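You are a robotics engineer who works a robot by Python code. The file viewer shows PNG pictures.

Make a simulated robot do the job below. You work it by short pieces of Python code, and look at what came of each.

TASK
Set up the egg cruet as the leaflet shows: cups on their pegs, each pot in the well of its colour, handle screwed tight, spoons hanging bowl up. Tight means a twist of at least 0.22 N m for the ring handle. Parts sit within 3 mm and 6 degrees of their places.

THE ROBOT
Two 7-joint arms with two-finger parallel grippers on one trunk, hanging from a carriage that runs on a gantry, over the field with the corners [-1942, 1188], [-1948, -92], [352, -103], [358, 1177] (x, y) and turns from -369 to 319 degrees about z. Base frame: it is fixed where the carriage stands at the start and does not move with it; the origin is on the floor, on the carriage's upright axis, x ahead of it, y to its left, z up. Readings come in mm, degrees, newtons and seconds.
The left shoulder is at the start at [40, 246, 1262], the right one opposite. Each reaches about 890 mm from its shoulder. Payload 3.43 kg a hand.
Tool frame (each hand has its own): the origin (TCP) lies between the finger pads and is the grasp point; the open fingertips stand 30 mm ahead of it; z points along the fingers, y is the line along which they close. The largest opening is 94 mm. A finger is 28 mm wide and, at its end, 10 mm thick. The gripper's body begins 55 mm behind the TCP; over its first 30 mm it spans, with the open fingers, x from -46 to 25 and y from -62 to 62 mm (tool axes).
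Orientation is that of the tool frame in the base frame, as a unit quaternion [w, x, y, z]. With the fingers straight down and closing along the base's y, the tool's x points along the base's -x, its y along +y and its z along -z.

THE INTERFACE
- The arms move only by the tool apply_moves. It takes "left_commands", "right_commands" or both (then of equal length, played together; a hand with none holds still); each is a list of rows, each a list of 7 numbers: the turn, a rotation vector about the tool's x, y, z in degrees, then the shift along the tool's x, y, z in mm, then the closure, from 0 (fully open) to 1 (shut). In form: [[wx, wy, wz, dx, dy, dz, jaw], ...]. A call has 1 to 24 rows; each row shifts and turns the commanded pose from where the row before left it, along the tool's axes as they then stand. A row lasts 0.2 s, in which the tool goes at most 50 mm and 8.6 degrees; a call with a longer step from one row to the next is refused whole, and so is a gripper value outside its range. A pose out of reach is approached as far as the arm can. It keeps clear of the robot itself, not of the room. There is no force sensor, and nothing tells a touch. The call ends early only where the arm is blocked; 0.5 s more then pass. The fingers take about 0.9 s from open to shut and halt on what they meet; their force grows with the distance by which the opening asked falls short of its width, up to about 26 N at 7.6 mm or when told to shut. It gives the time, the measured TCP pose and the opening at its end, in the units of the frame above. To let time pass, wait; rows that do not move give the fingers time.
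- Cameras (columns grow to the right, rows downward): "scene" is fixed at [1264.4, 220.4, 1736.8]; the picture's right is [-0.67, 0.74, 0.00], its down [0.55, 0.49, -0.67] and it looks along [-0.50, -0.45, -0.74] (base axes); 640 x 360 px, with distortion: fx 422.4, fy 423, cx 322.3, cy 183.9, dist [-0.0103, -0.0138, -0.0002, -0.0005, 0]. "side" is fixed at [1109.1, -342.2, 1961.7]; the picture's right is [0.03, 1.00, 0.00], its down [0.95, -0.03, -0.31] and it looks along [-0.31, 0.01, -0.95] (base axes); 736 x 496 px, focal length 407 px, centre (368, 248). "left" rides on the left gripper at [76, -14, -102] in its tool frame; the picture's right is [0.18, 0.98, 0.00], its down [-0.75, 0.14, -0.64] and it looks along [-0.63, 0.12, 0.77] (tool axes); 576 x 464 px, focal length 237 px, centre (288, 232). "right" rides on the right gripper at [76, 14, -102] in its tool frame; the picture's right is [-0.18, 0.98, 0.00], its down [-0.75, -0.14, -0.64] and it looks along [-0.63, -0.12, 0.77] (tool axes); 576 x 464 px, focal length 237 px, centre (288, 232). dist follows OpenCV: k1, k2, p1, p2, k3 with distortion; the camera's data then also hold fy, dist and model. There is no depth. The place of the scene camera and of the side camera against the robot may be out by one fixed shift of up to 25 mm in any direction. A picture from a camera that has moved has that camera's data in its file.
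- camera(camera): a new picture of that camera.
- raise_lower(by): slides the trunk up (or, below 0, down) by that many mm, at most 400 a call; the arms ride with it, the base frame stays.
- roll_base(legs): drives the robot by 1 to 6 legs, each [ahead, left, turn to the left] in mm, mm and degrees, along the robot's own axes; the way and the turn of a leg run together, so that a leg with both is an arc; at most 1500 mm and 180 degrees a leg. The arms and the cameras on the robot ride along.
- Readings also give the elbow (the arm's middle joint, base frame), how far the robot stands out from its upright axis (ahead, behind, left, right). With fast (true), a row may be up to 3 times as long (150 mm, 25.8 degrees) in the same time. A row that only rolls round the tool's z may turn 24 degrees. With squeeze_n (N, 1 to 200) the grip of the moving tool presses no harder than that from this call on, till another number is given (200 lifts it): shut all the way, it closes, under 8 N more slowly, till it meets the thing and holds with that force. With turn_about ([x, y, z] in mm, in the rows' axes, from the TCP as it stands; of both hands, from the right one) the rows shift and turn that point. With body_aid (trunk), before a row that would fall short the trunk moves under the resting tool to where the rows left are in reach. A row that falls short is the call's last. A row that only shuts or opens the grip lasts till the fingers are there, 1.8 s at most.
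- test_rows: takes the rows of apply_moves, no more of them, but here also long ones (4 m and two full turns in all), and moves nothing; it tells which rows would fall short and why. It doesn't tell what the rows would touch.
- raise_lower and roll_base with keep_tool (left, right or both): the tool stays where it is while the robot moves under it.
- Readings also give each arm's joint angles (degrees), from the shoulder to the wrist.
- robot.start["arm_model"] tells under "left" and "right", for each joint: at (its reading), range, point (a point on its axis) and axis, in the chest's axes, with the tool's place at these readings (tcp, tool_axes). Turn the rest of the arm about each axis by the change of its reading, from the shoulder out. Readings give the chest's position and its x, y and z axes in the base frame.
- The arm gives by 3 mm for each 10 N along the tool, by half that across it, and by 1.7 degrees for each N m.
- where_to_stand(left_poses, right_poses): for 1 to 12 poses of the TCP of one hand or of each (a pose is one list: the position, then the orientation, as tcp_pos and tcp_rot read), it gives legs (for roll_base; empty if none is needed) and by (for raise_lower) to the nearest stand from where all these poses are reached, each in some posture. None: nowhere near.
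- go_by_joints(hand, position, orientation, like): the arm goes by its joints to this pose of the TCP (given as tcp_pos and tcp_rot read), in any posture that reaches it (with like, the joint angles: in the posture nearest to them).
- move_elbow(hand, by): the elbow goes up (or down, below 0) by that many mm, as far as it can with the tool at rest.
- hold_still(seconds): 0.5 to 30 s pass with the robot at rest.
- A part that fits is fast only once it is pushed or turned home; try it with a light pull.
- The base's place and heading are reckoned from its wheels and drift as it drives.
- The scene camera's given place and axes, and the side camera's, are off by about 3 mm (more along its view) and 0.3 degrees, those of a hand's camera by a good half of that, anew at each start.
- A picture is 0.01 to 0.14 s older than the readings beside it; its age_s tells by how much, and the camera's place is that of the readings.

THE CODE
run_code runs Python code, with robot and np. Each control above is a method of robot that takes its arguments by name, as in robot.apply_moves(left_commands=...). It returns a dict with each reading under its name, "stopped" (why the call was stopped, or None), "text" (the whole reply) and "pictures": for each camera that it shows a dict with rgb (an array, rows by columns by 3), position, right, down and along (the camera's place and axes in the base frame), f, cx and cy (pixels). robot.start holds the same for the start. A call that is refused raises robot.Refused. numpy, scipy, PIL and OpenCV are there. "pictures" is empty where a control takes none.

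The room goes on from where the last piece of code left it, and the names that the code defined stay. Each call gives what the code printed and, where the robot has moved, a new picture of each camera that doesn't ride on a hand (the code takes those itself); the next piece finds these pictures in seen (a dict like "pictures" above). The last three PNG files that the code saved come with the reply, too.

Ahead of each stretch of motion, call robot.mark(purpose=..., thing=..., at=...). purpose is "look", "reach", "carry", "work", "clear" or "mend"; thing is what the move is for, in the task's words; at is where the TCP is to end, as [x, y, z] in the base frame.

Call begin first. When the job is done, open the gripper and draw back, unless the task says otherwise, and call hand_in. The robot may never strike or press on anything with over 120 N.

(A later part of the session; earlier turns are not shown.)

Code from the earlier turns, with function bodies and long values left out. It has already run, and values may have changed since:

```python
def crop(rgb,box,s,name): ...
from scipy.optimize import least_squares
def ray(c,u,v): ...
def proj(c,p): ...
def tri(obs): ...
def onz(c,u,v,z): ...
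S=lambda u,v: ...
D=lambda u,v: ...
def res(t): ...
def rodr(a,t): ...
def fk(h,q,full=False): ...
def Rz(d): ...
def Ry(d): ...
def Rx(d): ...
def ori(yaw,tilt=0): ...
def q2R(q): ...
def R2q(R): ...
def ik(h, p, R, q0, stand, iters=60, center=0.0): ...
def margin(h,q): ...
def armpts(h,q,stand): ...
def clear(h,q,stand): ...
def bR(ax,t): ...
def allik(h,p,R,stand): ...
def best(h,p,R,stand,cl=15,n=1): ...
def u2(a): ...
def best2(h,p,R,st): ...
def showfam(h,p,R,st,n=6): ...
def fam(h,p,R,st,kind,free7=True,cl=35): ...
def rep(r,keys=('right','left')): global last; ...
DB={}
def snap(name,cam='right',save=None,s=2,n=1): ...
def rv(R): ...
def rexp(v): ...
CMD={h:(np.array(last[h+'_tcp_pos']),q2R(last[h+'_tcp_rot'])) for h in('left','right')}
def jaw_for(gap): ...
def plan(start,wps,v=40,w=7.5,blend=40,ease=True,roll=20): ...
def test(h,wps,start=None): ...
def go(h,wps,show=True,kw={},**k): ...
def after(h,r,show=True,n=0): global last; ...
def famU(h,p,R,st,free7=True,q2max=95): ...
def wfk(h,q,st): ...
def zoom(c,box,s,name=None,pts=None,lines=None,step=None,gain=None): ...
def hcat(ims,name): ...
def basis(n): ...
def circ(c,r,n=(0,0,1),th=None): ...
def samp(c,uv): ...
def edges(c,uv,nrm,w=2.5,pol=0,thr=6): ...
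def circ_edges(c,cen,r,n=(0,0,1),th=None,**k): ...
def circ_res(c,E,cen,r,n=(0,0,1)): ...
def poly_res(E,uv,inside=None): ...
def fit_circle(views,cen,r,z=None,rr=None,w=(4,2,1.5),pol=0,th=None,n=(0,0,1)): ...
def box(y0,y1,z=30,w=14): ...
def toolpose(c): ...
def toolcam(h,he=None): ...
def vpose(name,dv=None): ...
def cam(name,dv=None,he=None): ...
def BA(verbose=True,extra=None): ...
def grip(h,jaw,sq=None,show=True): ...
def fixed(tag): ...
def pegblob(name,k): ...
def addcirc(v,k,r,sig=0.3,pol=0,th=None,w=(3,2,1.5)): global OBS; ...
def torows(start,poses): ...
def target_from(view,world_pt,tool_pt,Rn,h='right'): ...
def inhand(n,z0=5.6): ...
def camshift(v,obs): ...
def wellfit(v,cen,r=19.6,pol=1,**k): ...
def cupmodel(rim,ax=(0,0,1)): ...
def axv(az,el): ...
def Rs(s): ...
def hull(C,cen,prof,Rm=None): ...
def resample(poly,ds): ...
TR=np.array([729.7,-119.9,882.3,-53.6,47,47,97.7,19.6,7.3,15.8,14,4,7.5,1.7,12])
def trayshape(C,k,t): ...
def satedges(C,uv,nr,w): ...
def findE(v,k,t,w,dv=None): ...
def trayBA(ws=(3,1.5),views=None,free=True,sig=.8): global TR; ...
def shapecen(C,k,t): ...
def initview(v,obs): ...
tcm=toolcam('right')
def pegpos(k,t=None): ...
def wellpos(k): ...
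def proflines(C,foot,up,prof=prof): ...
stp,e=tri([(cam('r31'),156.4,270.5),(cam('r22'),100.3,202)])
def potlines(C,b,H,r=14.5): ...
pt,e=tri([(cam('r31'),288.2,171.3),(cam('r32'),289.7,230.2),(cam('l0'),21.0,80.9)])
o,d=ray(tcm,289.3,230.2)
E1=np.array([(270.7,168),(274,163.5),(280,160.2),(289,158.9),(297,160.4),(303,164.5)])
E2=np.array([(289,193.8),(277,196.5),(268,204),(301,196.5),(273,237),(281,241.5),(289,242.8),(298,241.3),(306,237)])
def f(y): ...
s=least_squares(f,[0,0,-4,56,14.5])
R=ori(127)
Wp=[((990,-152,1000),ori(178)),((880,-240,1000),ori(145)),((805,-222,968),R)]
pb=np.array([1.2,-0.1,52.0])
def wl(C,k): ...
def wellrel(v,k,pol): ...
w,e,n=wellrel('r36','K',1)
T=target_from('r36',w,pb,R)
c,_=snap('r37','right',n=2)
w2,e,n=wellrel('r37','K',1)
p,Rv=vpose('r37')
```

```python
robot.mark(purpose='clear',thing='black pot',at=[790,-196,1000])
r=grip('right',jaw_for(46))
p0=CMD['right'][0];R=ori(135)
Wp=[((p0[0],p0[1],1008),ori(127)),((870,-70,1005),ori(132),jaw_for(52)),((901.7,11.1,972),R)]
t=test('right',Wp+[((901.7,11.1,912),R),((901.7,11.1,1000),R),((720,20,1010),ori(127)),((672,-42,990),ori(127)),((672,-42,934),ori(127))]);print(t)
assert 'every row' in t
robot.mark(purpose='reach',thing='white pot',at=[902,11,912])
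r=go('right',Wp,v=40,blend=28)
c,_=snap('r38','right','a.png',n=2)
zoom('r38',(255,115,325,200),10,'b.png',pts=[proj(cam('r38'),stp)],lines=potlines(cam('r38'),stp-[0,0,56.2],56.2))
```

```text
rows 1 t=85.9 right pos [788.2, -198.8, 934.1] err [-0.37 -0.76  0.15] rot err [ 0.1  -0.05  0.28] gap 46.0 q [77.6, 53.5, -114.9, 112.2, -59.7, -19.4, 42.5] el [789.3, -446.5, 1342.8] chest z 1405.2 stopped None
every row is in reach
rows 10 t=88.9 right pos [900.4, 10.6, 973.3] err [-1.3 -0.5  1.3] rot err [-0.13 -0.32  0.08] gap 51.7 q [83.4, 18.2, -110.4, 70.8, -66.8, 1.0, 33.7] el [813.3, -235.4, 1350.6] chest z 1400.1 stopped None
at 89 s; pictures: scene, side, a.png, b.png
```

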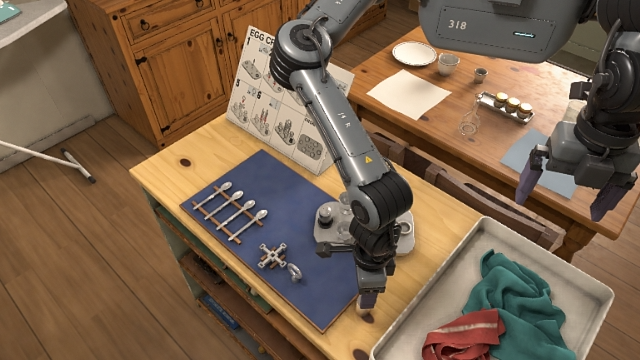

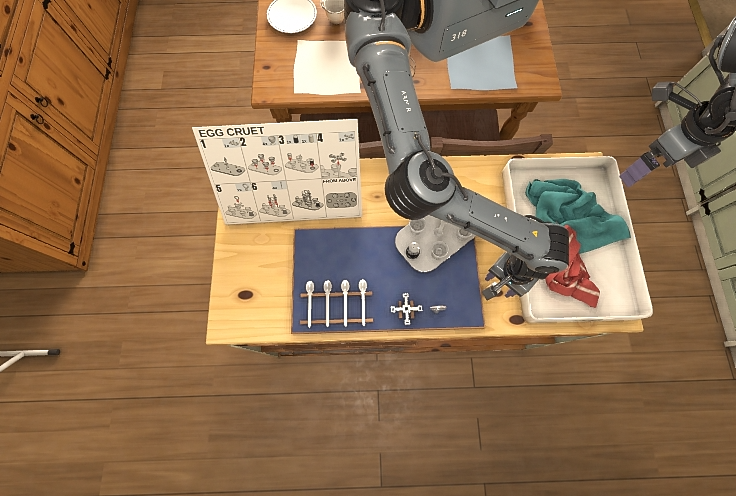

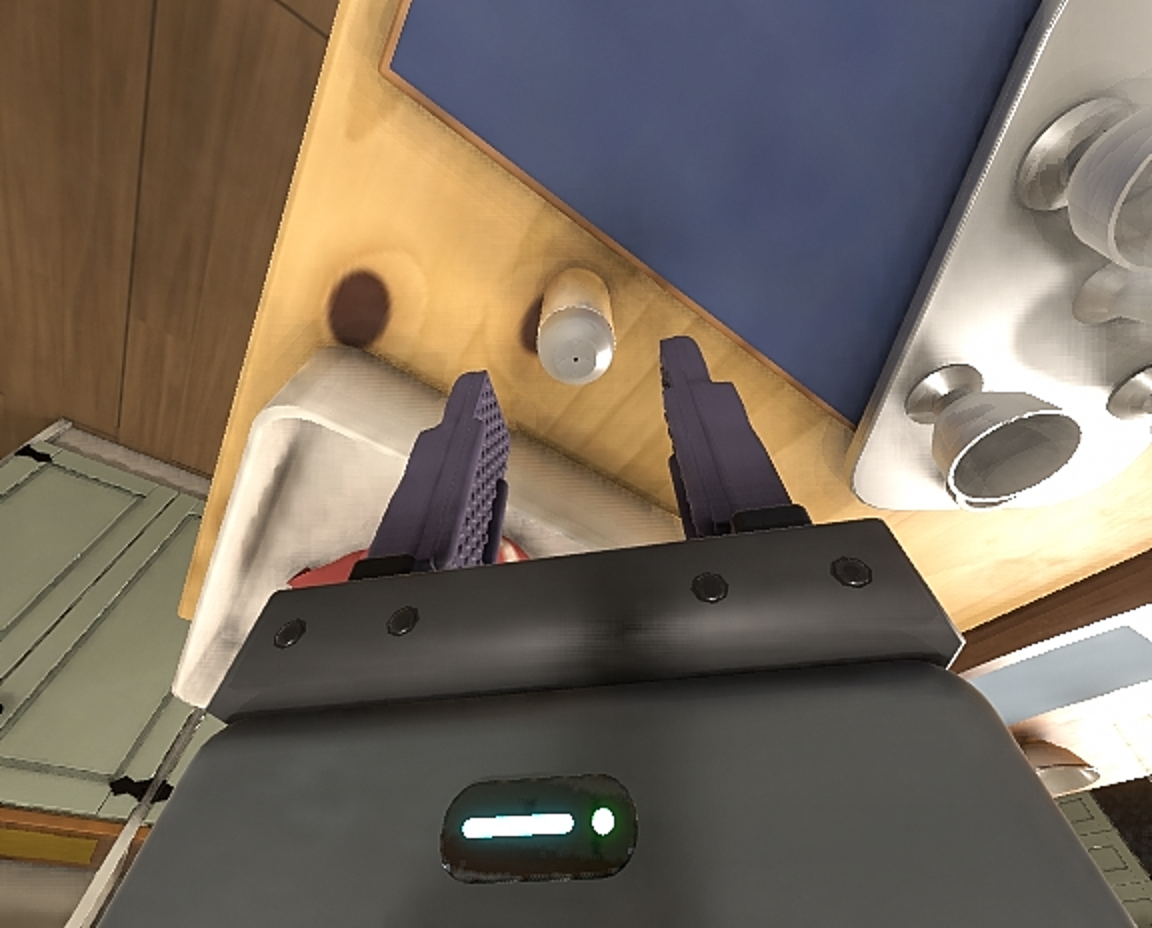

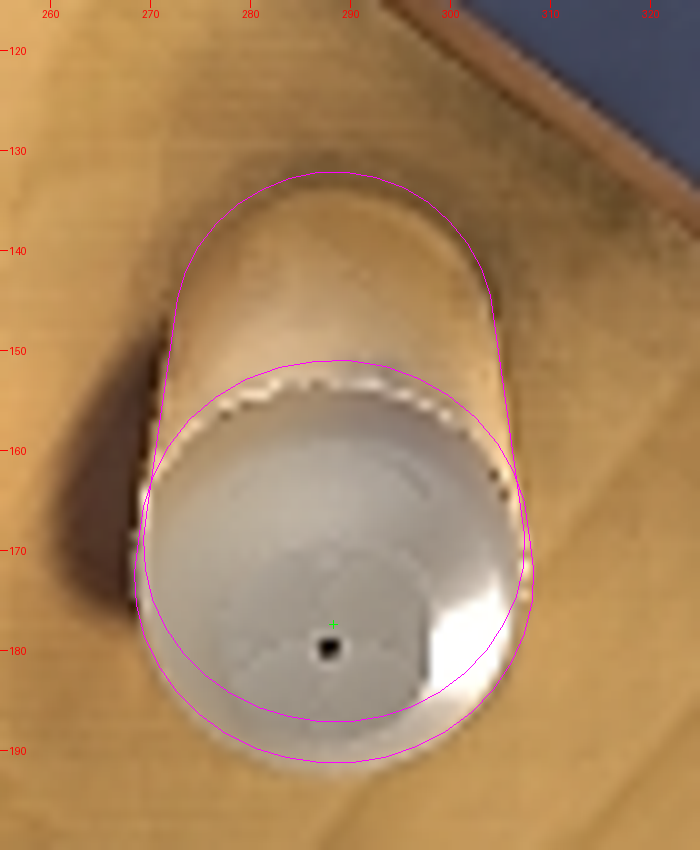

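```python
st2=onz(cam('r38'),287.9,179.7,916.3);print(st2)
T=target_from('r38',st2,[0.5,0,-4.6],R);print(T)
r=go('right',[((T[0],T[1],950),R),(T,R)],v=24,blend=12)
r=grip('right',1.0)
c,_=snap('r39','right',n=2)
robot.mark(purpose='carry',thing='white pot',at=[672,-42,935])
r=go('right',[(T+[0,0,20],R)],v=10)
c,_=snap('r40','right',n=2)
ln=potlines(tcm,np.array([0,0,0.]),0)[:0]+[proj(tcm,circ(pb,14.5)),proj(tcm,circ(pb-[0,0,45],14.7))]
hcat([zoom(v,(255,150,325,250),6.5,lines=ln,pts=[(289.3,230.2)]) for v in('r34','r39','r40')],'a.png')
```

```text
[901.04  12.68 916.3 ]
[901.6   13.43 911.32]
rows 4 t=90.2 right pos [900.6, 12.3, 911.2] err [-1.   -1.13 -0.12] rot err [-0.13 -0.32  0.08] gap 51.7 q [77.1, 14.0, -112.5, 61.4, -61.6, 0.5, 29.7] el [802.1, -217.8, 1314.2] chest z 1400.1 stopped None
rows 1 t=91.1 right pos [900.6, 12.3, 911.2] err [-1.   -1.13 -0.12] rot err [-0.13 -0.32  0.08] gap 28.8 q [77.1, 14.1, -112.5, 61.4, -61.6, 0.5, 29.7] el [799.7, -218.0, 1312.4] chest z 1400.1 stopped None
rows 4 t=92.2 right pos [901.8, 13.8, 931.8] err [0.2  0.37 0.48] rot err [-0.13 -0.32  0.08] gap 28.8 q [79.0, 15.5, -111.3, 64.6, -63.6, 0.2, 30.9] el [805.8, -224.9, 1326.6] chest z 1400.1 stopped None
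at 92 s; pictures: scene, side, a.png
```

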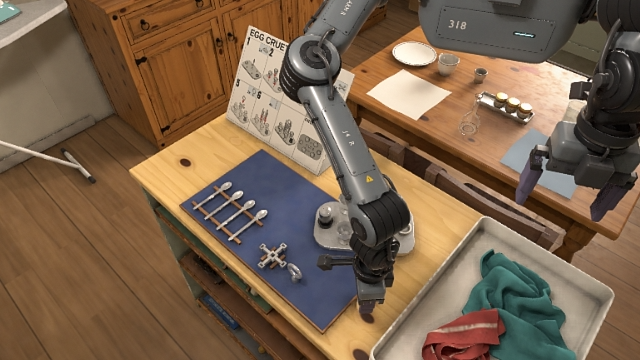

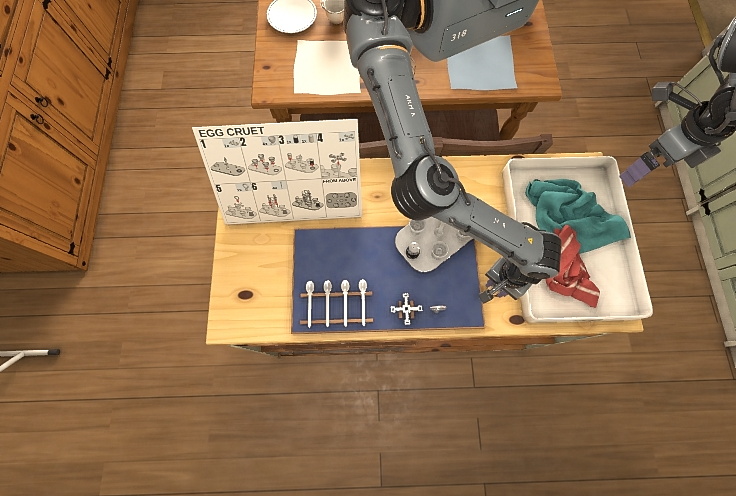

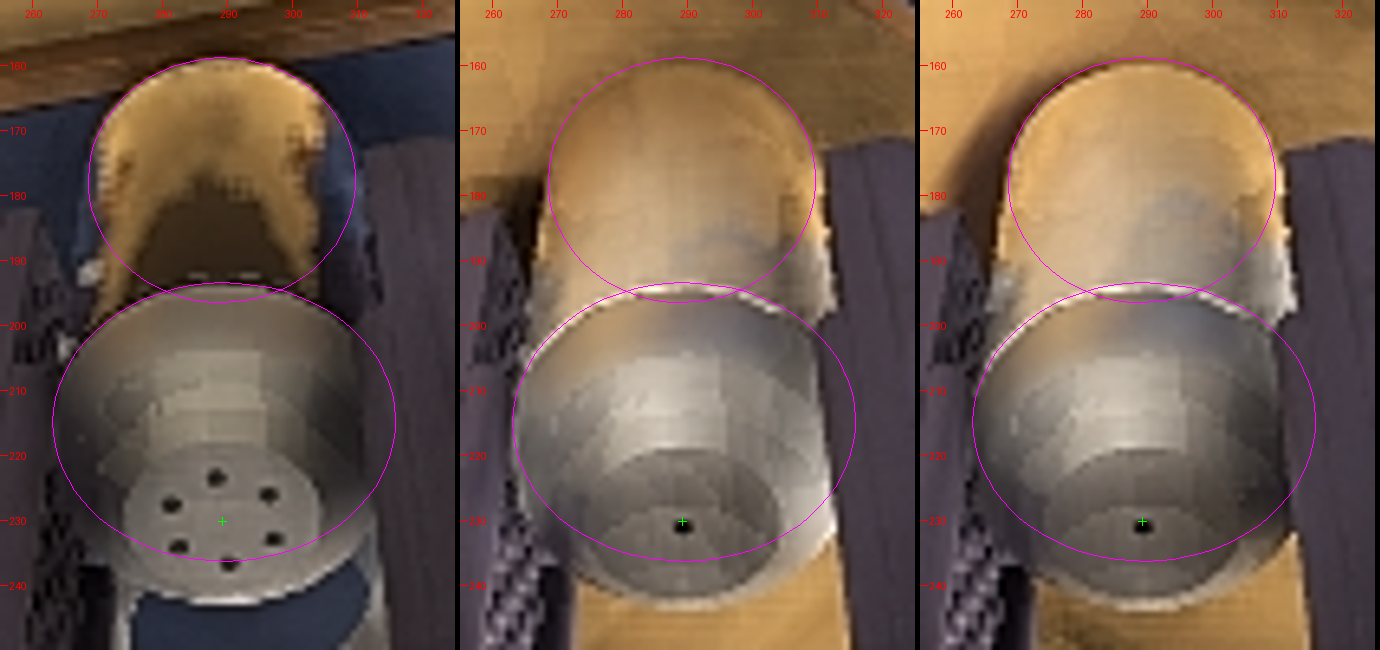

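```python
pb=np.array([0.9,-0.1,52.4]);R=ori(127)
T=wellpos('W')-R@pb;print(T)
r=go('right',[((893,14,998),ori(134)),((715,8,1003),R),(T+[0,0,55],R),(T+[0,0,15],R)],v=38,blend=30)
c,_=snap('r41','right',n=2)
w,e,n=wellrel('r41','W',-1);p,Rv=vpose('r41');print(w,e,n,'pot base minus well',p+Rv@pb-w)
hcat([zoom('r41',(245,130,335,215),7.5,gain=1),zoom('r41',(245,130,335,215),7.5,gain=1,lines=[proj(cam('r41'),circ(w+[0,0,TR[8]],r_)) for r_ in(TR[7],TR[9])]+[proj(tcm,circ(pb,14.5))])],'a.png')
```

```text
[671.83 -41.06 935.38]
rows 11 t=94.9 right pos [672.8, -41.6, 950.1] err [ 0.97 -0.54 -0.28] rot err [-0.1  -0.21  0.13] gap 28.8 q [80.0, 21.3, -115.8, 113.9, -66.5, -20.3, 78.3] el [816.8, -257.3, 1330.2] chest z 1401.0 stopped None
[672.76 -41.19 882.98] 0.22345882530209876 35 pot base minus well [-0.13 -0.69 15.18]
at 95 s; pictures: scene, side, a.png
```

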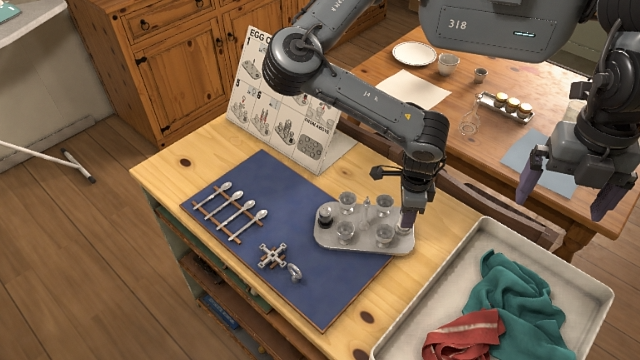

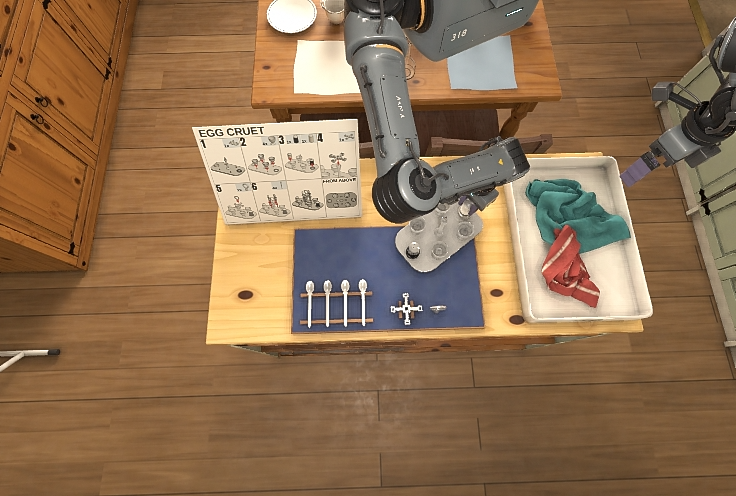

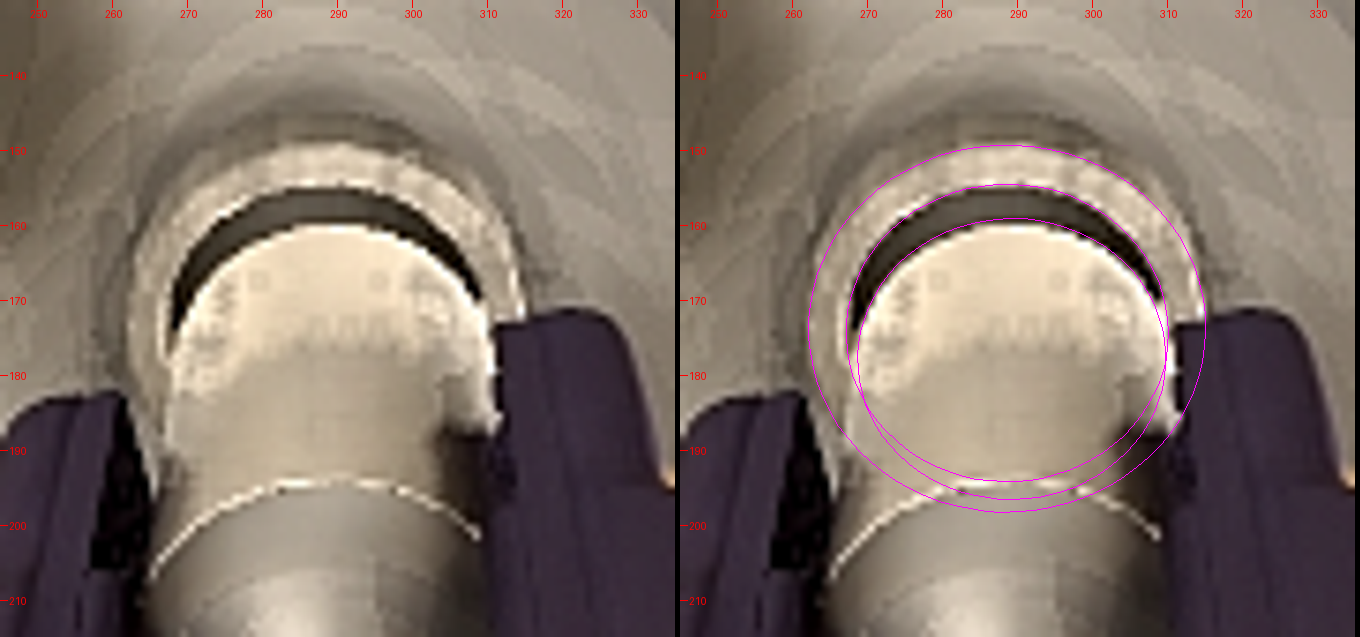

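```python
T=target_from('r41',w,pb,R);print(T,CMD['right'][0])
r=go('right',[(T+[0,0,11],R),(T+[0,0,0.1],R)],v=5,blend=2)
c,_=snap('r42','right',n=2)
w2,e,n=wellrel('r42','W',-1);p,Rv=vpose('r42');print(w2,e,n,'pot base minus well',p+Rv@pb-w2)
hcat([zoom('r42',(245,135,335,255),6,gain=1),zoom('r42',(245,135,335,255),6,gain=1,lines=wl(cam('r42'),'W')+[proj(tcm,circ(pb,14.5))])],'a.png')
zoom('r35',(0,0,175,135),7,'b.png')
hcat([zoom('r31',(340,125,435,230),7),zoom('r16',(435,215,545,290),6)],'c.png')
```

```text
[672.11 -40.47 935.2 ] [671.83 -41.06 950.38]
rows 5 t=96.1 right pos [671.2, -40.1, 936.0] err [-0.91  0.37  0.7 ] rot err [-0.1  -0.21  0.13] gap 28.8 q [78.4, 20.9, -116.6, 112.0, -65.1, -21.5, 76.6] el [811.3, -257.4, 1322.7] chest z 1400.9 stopped None
[672.97 -41.98 882.98] 0.38990496525338436 18 pot base minus well [-1.02  0.93  0.42]
at 96 s; pictures: scene, side, a.png, b.png, c.png
```

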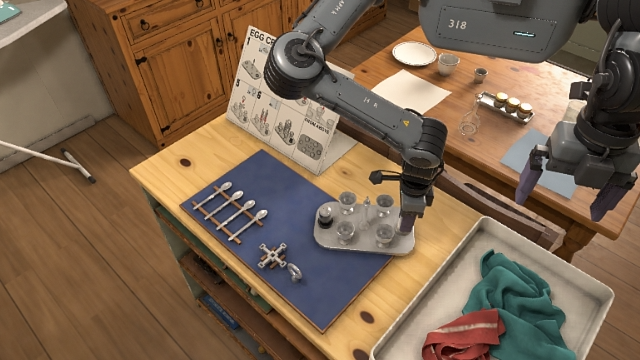

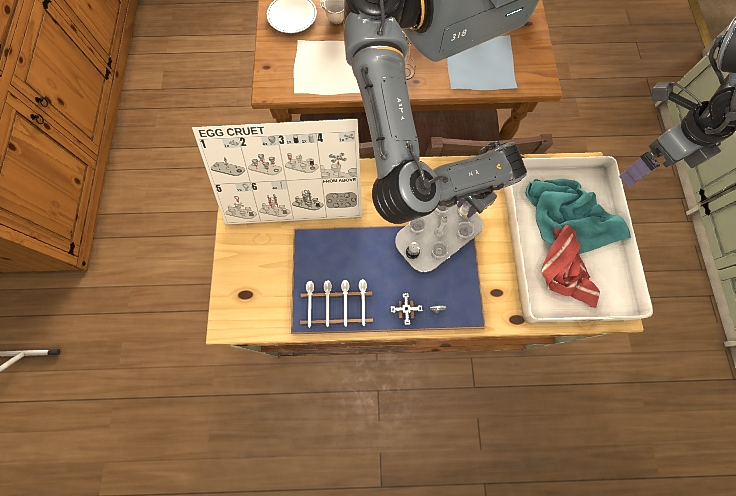

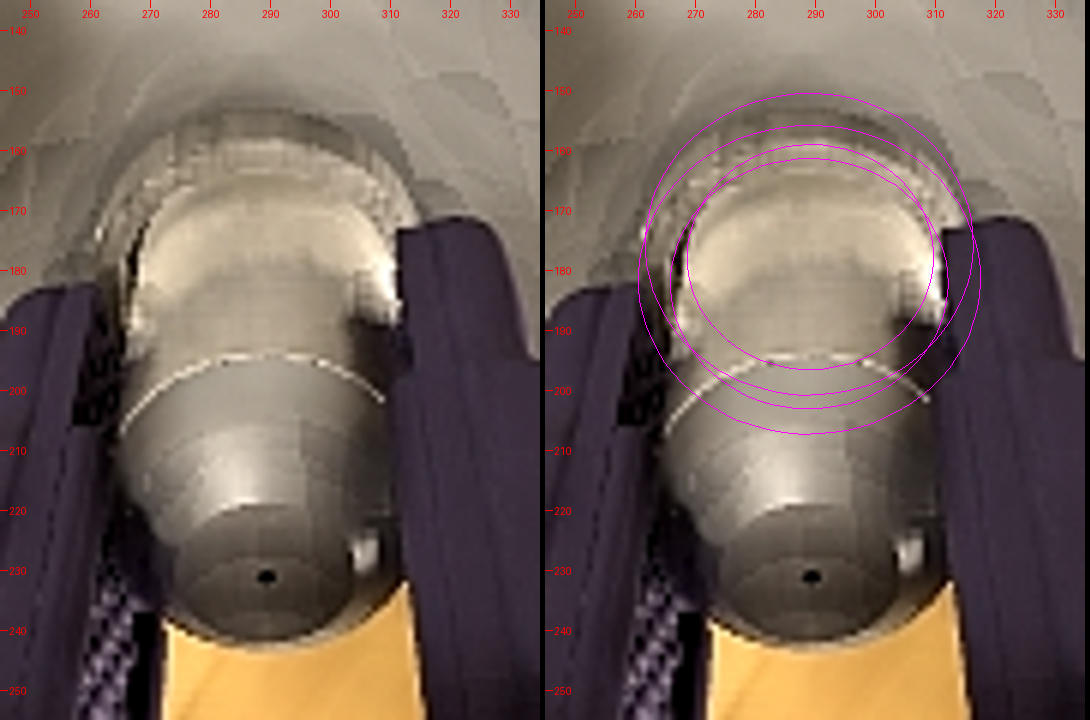

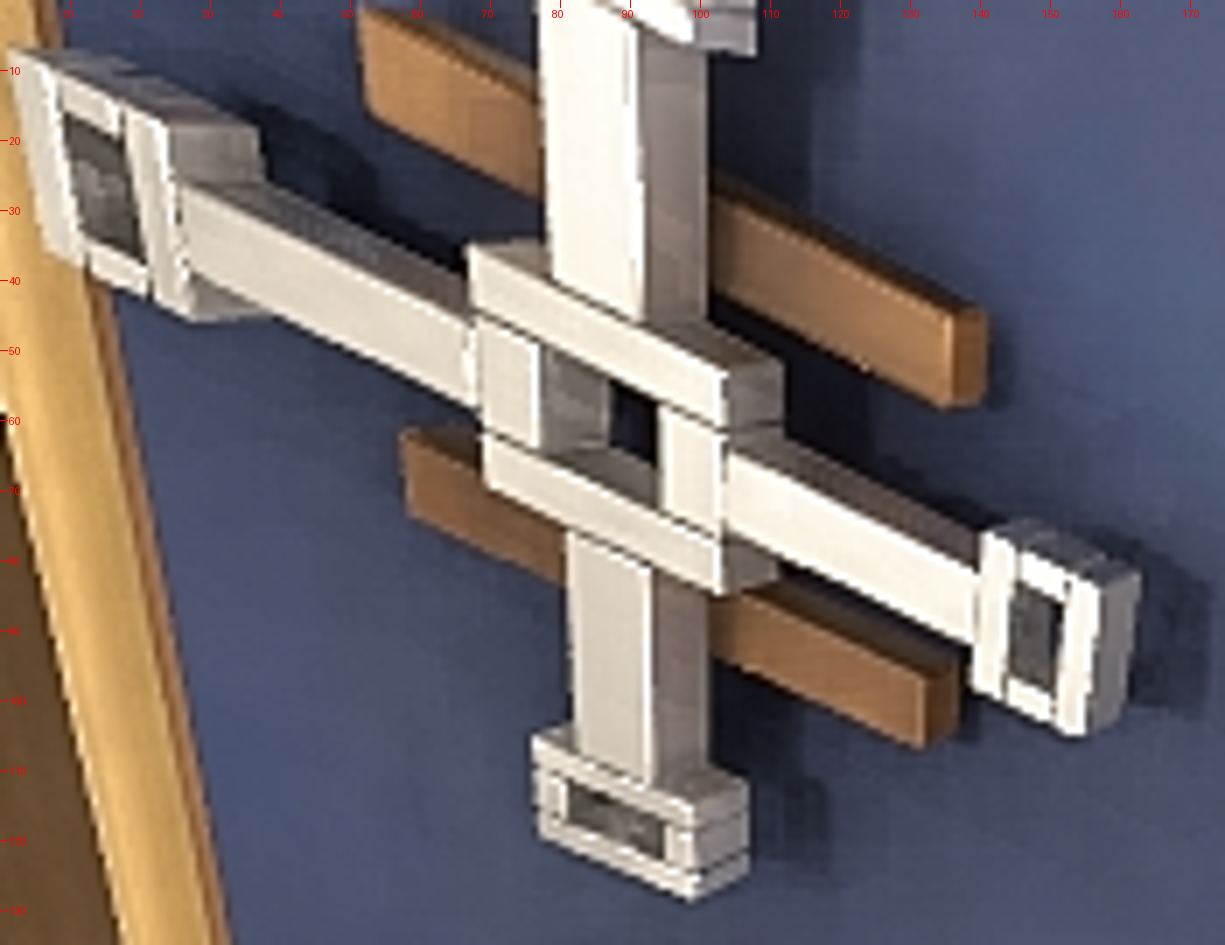

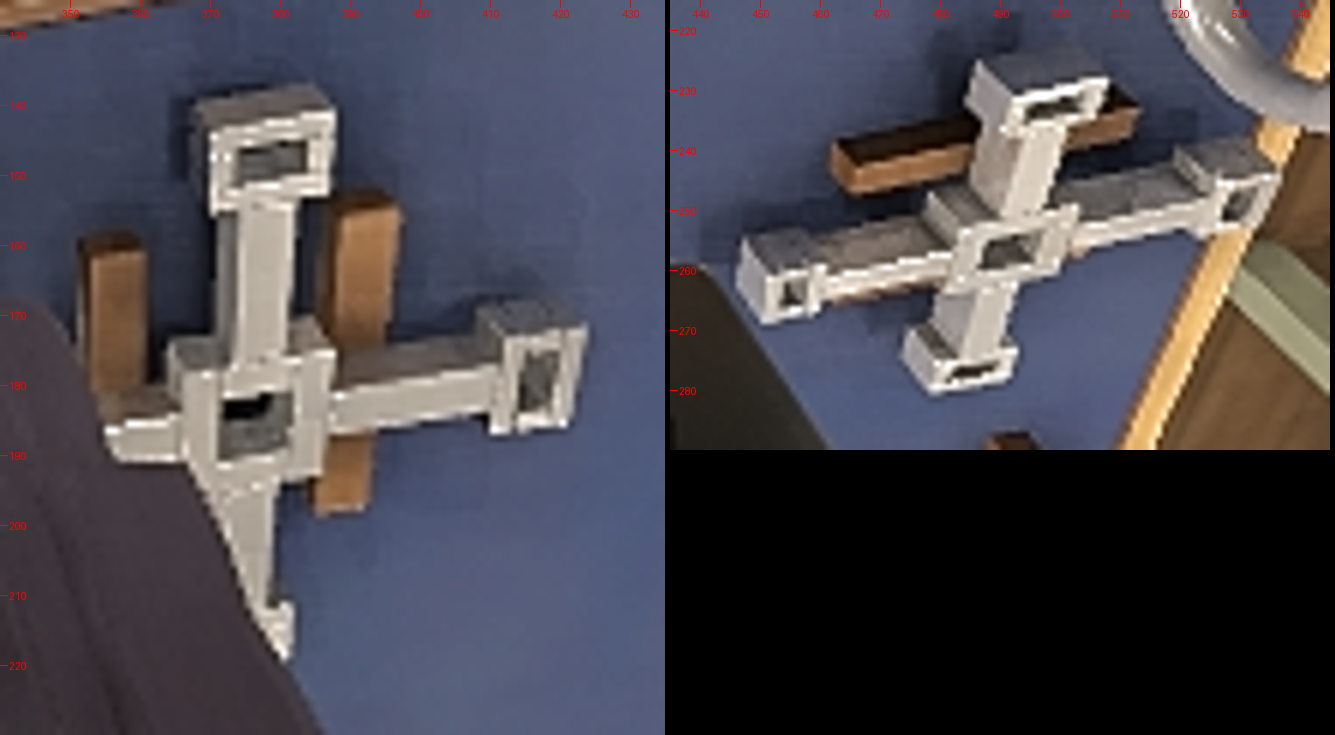

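```python
robot.mark(purpose='clear',thing='white pot',at=[672,-42,1010])
r=grip('right',jaw_for(46))
# cross dims: hub a, hole b, slot radius, frame w,d, slot w,d, thickness, arm width
XD=np.array([20,10,36,16,11,10,5,10,7.5])
def xrects(D):
    a,b,rr,fw,fd,sw,sdp,th,aw=D
    def rect(cx,dx,dy): return np.array([[cx-dx/2,-dy/2,0],[cx+dx/2,-dy/2,0],[cx+dx/2,dy/2,0],[cx-dx/2,dy/2,0]])
    o={'hub':rect(0,a,a),'hole':rect(0,b,b)}
    for k in range(4):
        o['f%d'%k]=rect(rr,fd,fw)@Rz(90*k).T;o['s%d'%k]=rect(rr,sdp,sw)@Rz(90*k).T
    return o
def xlines(C,p,Rm,D=None,keys=None):
    return [proj(C,np.vstack([v,v[:1]])@Rm.T+p) for k,v in xrects(XD if D is None else D).items() if keys is None or k in keys]
pk={'r35':{'hub':[(468,245),(727,372),(725,594),(484,484)],'hole':[(540,347),(660,405),(660,510),(540,450)],'f0':[(8,50),(170,120),(188,320),(48,252)],'s0':[(62,112),(126,142),(142,264),(82,235)],'f2':[(980,530),(1102,578),(1088,735),(970,686)],'s2':[(1015,577),(1062,598),(1055,692),(1007,670)],'f1':[(532,737),(697,793),(692,900),(538,835)],'s1':[(568,785),(668,825),(665,862),(567,822)]},
 'r31':{'f0':[(208,128),(336,107),(333,195),(210,213)],'s0':[(235,149),(307,138),(307,171),(236,181)],'hole':[(220,400),(292,390),(288,448),(219,459)],'f3':[(502,338),(588,323),(571,424),(490,436)]}}
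org={'r35':(0,0),'r31':(340,125)}
def f(y):
    p=y[:3];Rm=Rz(y[3]);D=y[4:13];rc=xrects(D);o=[]
    for v in pk:
        C=cam(v,np.r_[y[13:16]*(1 if v=='r35' else -1),0,0,0])
        for k,l in pk[v].items():
            uv=proj(C,rc[k]@Rm.T+p);ob_=np.array(l)/7+org[v]
            i=np.linalg.norm((ob_-ob_.mean(0))[:,None]-(uv-uv.mean(0))[None],axis=-1).argmin(1);o.append((uv[i]-ob_).ravel())
            if v=='r35':
                for kk,j,b in(('hub',1,(783,362)),('f2',1,(1140,572)),('f1',1,(750,785))):
                    if kk==k: o.append(proj(C,(rc[k]@Rm.T+p)[i[j]]-[0,0,D[7]])-np.array(b)/7)
    return np.concatenate(o+[y[13:16]/1.0,[(y[12]-7.5)]])
s=least_squares(f,np.r_[945.8,-225.7,888,0,XD,0,0,0],loss='soft_l1');print(s.x,np.abs(s.fun).mean());XD=s.x[4:13];XP=s.x[:4].copy()
hcat([zoom('r30',(200,55,295,170),7),zoom('r29',(125,65,210,145),7)],'a.png')
zoom('r42',(200,0,330,110),7,'b.png')
```

```text
rows 1 t=97.3 right pos [671.2, -40.2, 935.9] err [-0.91  0.27  0.6 ] rot err [-0.1  -0.21  0.13] gap 46.2 q [78.3, 20.9, -116.6, 112.0, -65.1, -21.5, 76.6] el [811.3, -257.4, 1322.7] chest z 1400.9 stopped None
[ 946.28 -225.74  888.32   -0.04   18.95    8.93   35.96   14.13   10.23    8.53    4.1     9.2     7.5     0.1    -0.21    0.17] 0.2932502459672305
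at 97 s; pictures: scene, side, a.png, b.png
```

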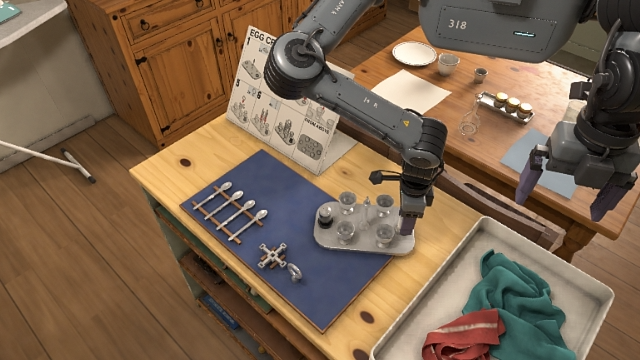

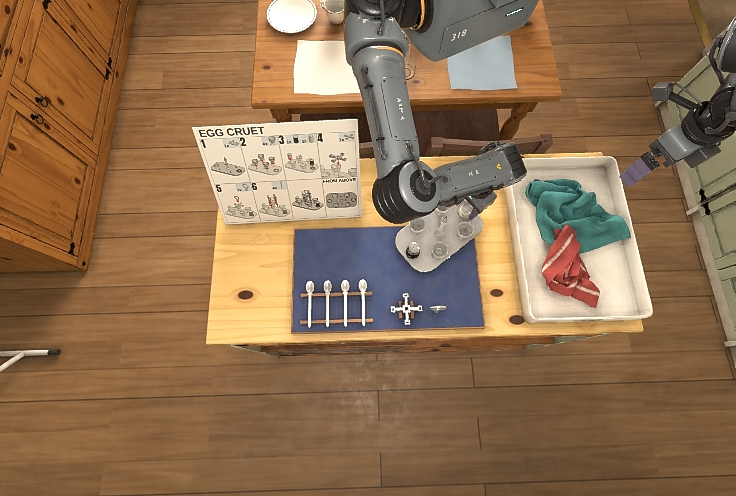

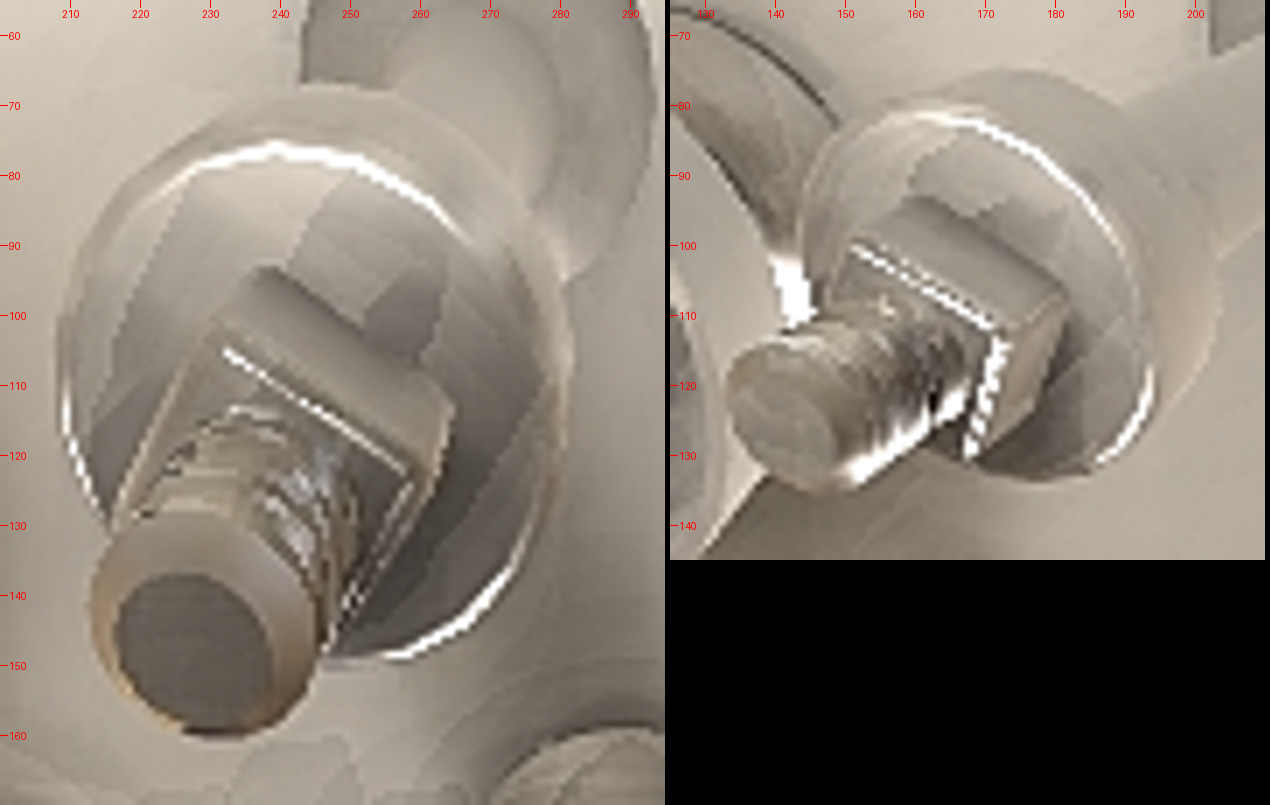

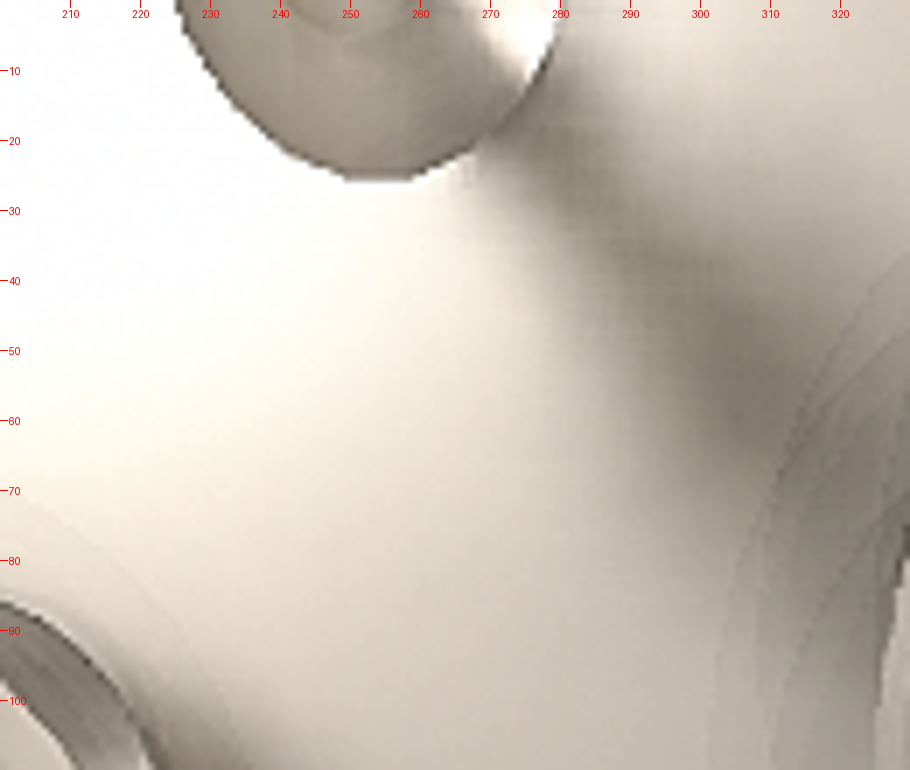

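```python
pp_={'r30':dict(o=(200,55),s=7,dx=0,top=(195,650),sq=[(220,325),(425,470),(330,655),(110,525)],sb=[(265,265),(455,400)],col=[(280,147),(58,360),(562,400),(390,660),(440,205),(130,212)],stud=[(90,600),(315,620),(185,510)]),
'r29':dict(o=(125,65),s=7,dx=670,top=(790,435),sq=[(853,237),(1010,330),(975,465)],sb=[(912,195),(1066,295)],col=[(930,110),(800,230),(1157,370),(1050,480),(1060,165)],stud=[]),
'r4':dict(o=(145,95),s=14,dx=0,top=(210,690),sq=[(285,362),(545,510),(497,700)],sb=[(410,285),(635,425)],col=[(420,155),(203,350),(770,560),(570,728),(620,238)],stud=[])}
def sqr(a): return np.array([[1,1,0],[1,-1,0],[-1,-1,0],[-1,1,0],[1,1,0]])*a/2
def f(y):
    cx,cy,zt,zs,zc,a,rc,yaw,rs,zm=y;o=[]
    for v,d in pp_.items():
        C=cam(v);U=lambda l:(np.atleast_2d(l)-[d['dx'],0])/d['s']+d['o']
        o.append(proj(C,[cx,cy,zt])-U(d['top'])[0])
        for key,z in(('sq',zs),('sb',zc)):
            uv=proj(C,sqr(a)[:4]@Rz(yaw).T+[cx,cy,z]);ob_=U(d[key]);i=np.linalg.norm(ob_[:,None]-uv[None],axis=-1).argmin(1);o.append((uv[i]-ob_).ravel())
        o.append(circ_res(C,U(d['col']),[cx,cy,zc],rc))
        if d['stud']:o.append(circ_res(C,U(d['stud']),[cx,cy,zm],rs))
    return np.concatenate(o)
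s=least_squares(f,[730.2,-120.2,995,984,976,8,9.5,-53.7,3,993.5],loss='soft_l1');print(s.x,np.abs(s.fun).mean());PO=s.x.copy()
Wp=[((672,-42,1010),ori(127)),((790,-20,1030),ori(115)),((930,-200,1020),ori(92)),((946,-226,965),ori(90)),((946,-226,904.5),ori(90)),((946,-226,980),ori(90)),((800,-170,1040),ori(120)),((730,-120,1030),ori(126.3)),((730,-120,1000),ori(126.3))]
print(test('right',Wp))
```

```text
[ 729.85 -120.29  996.91  984.42  976.39    7.07    8.4   -52.26    2.9   995.56] 0.5797859128156061
every row is in reach
at 97 s; pictures: scene, side
```

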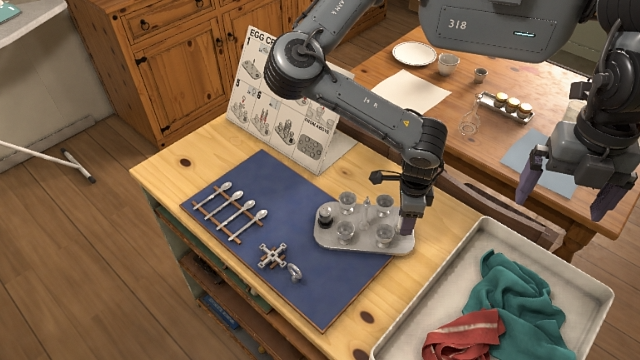

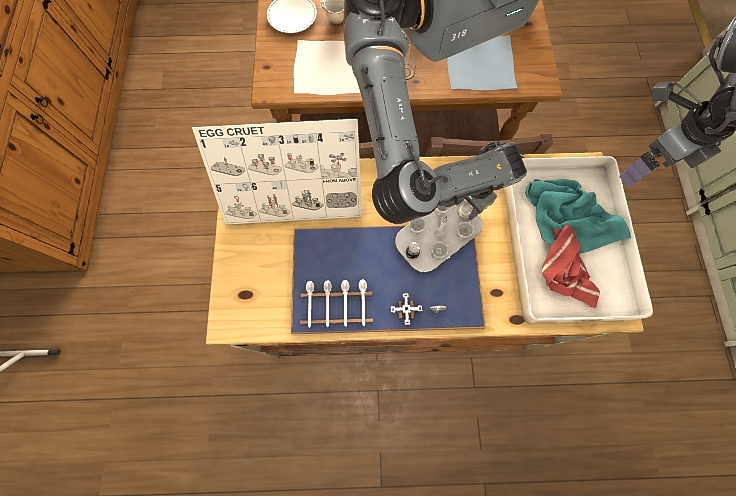

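```python
p0=CMD['right'][0];R=ori(90)
robot.mark(purpose='reach',thing='spoon rack',at=[946,-226,904.5])
r=go('right',[((p0[0],p0[1],1012),ori(127)),((790,-25,1030),ori(115),jaw_for(70)),((935,-215,1015),ori(92),0.0),((946.3,-225.7,955),R)],v=40,blend=28)
c,_=snap('r43','right','a.png',n=2)
zoom('r43',(215,100,365,230),7,'b.png',lines=xlines(cam('r43'),XP[:3],Rz(XP[3])))
```

```text
rows 14 t=100.6 right pos [945.1, -226.9, 955.9] err [-1.2 -1.2  0.9] rot err [-0.   -0.16  0.16] gap 91.4 q [84.1, 50.1, -115.7, 85.0, -59.5, -1.4, 60.1] el [800.3, -423.6, 1366.6] chest z 1404.9 stopped None
at 101 s; pictures: scene, side, a.png, b.png
```

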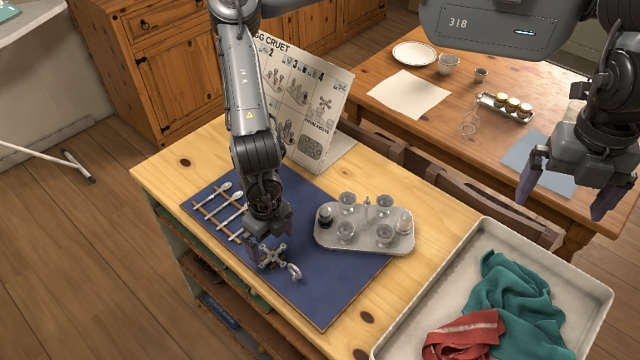

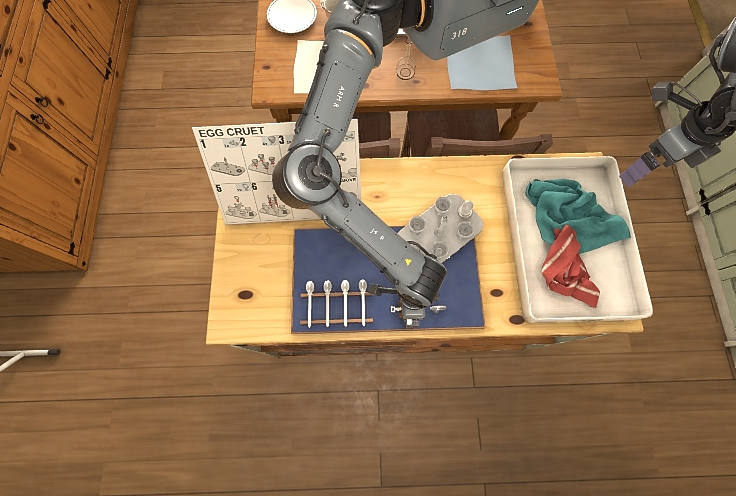

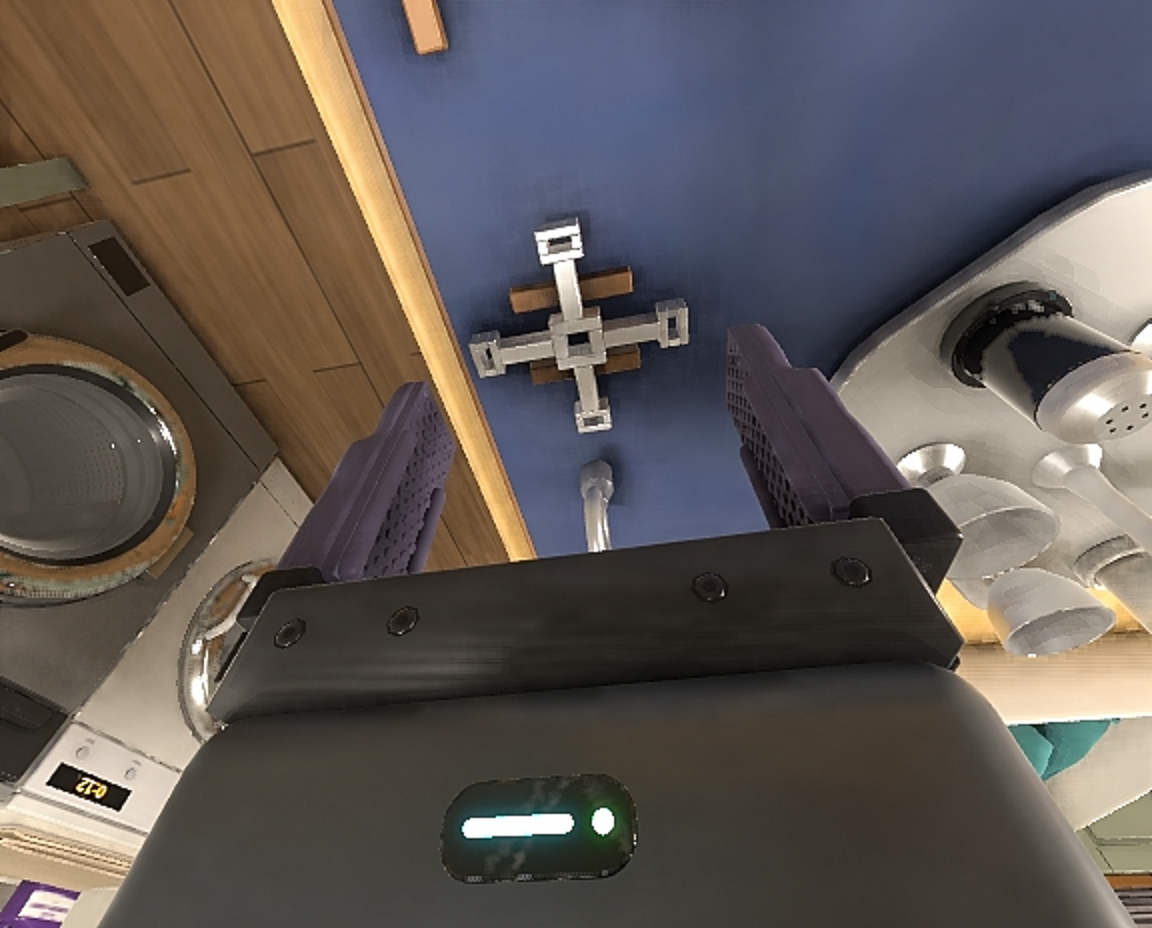

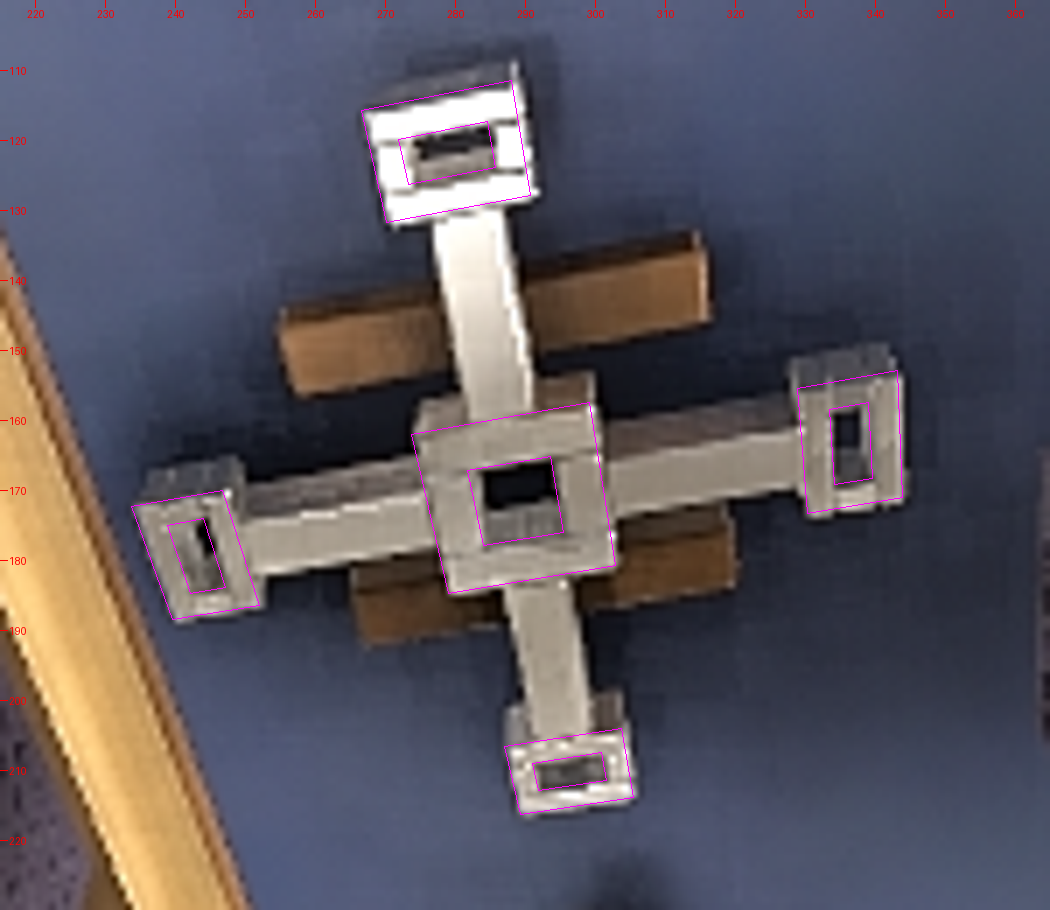

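```python
def seg_edges(C,A,B,w,n=None):
    a,b=proj(C,A),proj(C,B);Ln=np.linalg.norm(b-a);n=n or max(2,int(Ln/2));t=np.linspace(.2,.8,n)
    uv=a+np.outer(t,b-a);d=(b-a)/Ln;return edges(C,uv,np.tile([d[1],-d[0]],(n,1)),w=w,thr=8)
def seg_res(C,A,B,E):
    a,b=proj(C,A),proj(C,B);d=(b-a)/np.linalg.norm(b-a);return (E-a)@np.array([d[1],-d[0]])
def fitcross(C,p,Rm,keys=None,ws=(2,1.3),sp=(3,3,3),sr=(1,1,3),D=None):
    rc=xrects(XD if D is None else D);segs=[(v[i],v[(i+1)%4]) for k,v in rc.items() if keys is None or k in keys for i in range(4)]
    y=np.zeros(6)
    for w in ws:
        Tn=lambda y,P_:p+y[:3]+rexp(np.radians(y[3:]))@Rm@P_
        Es=[seg_edges(C,Tn(y,a),Tn(y,b),w) for a,b in segs]
        f=lambda y:np.concatenate([seg_res(C,Tn(y,a),Tn(y,b),E)/0.8 for (a,b),E in zip(segs,Es) if len(E)]+[y/np.r_[sp,sr]])
        s=least_squares(f,y,loss='soft_l1',f_scale=0.5);y=s.x
    return p+y[:3],rexp(np.radians(y[3:]))@Rm,y,np.median(np.abs(s.fun))
xp,xR,y,e=fitcross(cam('r43'),XP[:3],Rz(XP[3]));print(xp,y,e)
T=target_from('r43',xp,[0,0,16.2],R);print(T)
r=go('right',[((T[0],T[1],930),R),(T,R)],v=16,blend=8)
c,_=snap('r44','right',n=2)
r=grip('right',1.0)
c,_=snap('r45','right',n=2)
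robot.mark(purpose='carry',thing='spoon rack',at=[730,-120,1002])
r=go('right',[(T+[0,0,18],R)],v=8)
c,_=snap('r46','right',n=2)
xRt=R.T@Rz(0)
for v in('r44','r45','r46'):
    xt,xRt2,y,e=fitcross(dict(tcm,rgb=DB[v]['rgb']),np.array([0,0,16.2]),xRt,sr=(3,3,3),keys=['hub','hole','f1','s1','f3','s3','f0','s0','s2']);print(v,xt,y,e)
zoom('r46',(200,115,385,255),6,'a.png',lines=xlines(tcm,xt,xRt2))
```

```text
[ 945.96 -225.26  888.22] [-0.32  0.48 -0.11 -0.02 -0.07 -0.21] 0.2809266017799593
[ 946.76 -224.86  904.44]
rows 5 t=102.1 right pos [945.4, -224.9, 904.4] err [-1.36 -0.04 -0.04] rot err [ 0.08 -0.08  0.16] gap 91.4 q [78.9, 46.1, -117.7, 78.4, -53.4, -0.9, 58.6] el [806.4, -405.0, 1345.1] chest z 1405.0 stopped None
rows 1 t=103.1 right pos [945.4, -224.7, 904.3] err [-1.36  0.16 -0.14] rot err [ 0.08 -0.08  0.16] gap 81.7 q [78.9, 46.1, -117.7, 78.4, -53.4, -0.9, 58.6] el [804.1, -405.0, 1341.0] chest z 1405.0 stopped None
rows 4 t=104.2 right pos [946.0, -225.5, 921.6] err [-0.76 -0.64 -0.84] rot err [ 0.08 -0.08  0.16] gap 81.7 q [80.8, 47.6, -117.0, 81.0, -55.6, -1.2, 59.1] el [801.9, -412.3, 1350.3] chest z 1405.0 stopped None
r44 [ 0.7  -0.29 16.44] [ 0.7  -0.29  0.24 -0.08  0.39  0.37] 0.4116406769439296
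r45 [ 1.04 -0.19 16.1 ] [ 1.04 -0.19 -0.1   0.52  0.69  0.52] 0.39675527114958364
r46 [ 1.1  -0.12 16.01] [ 1.1  -0.12 -0.19  0.42  0.74  0.43] 0.4264615418721338
at 104 s; pictures: scene, side, a.png
```

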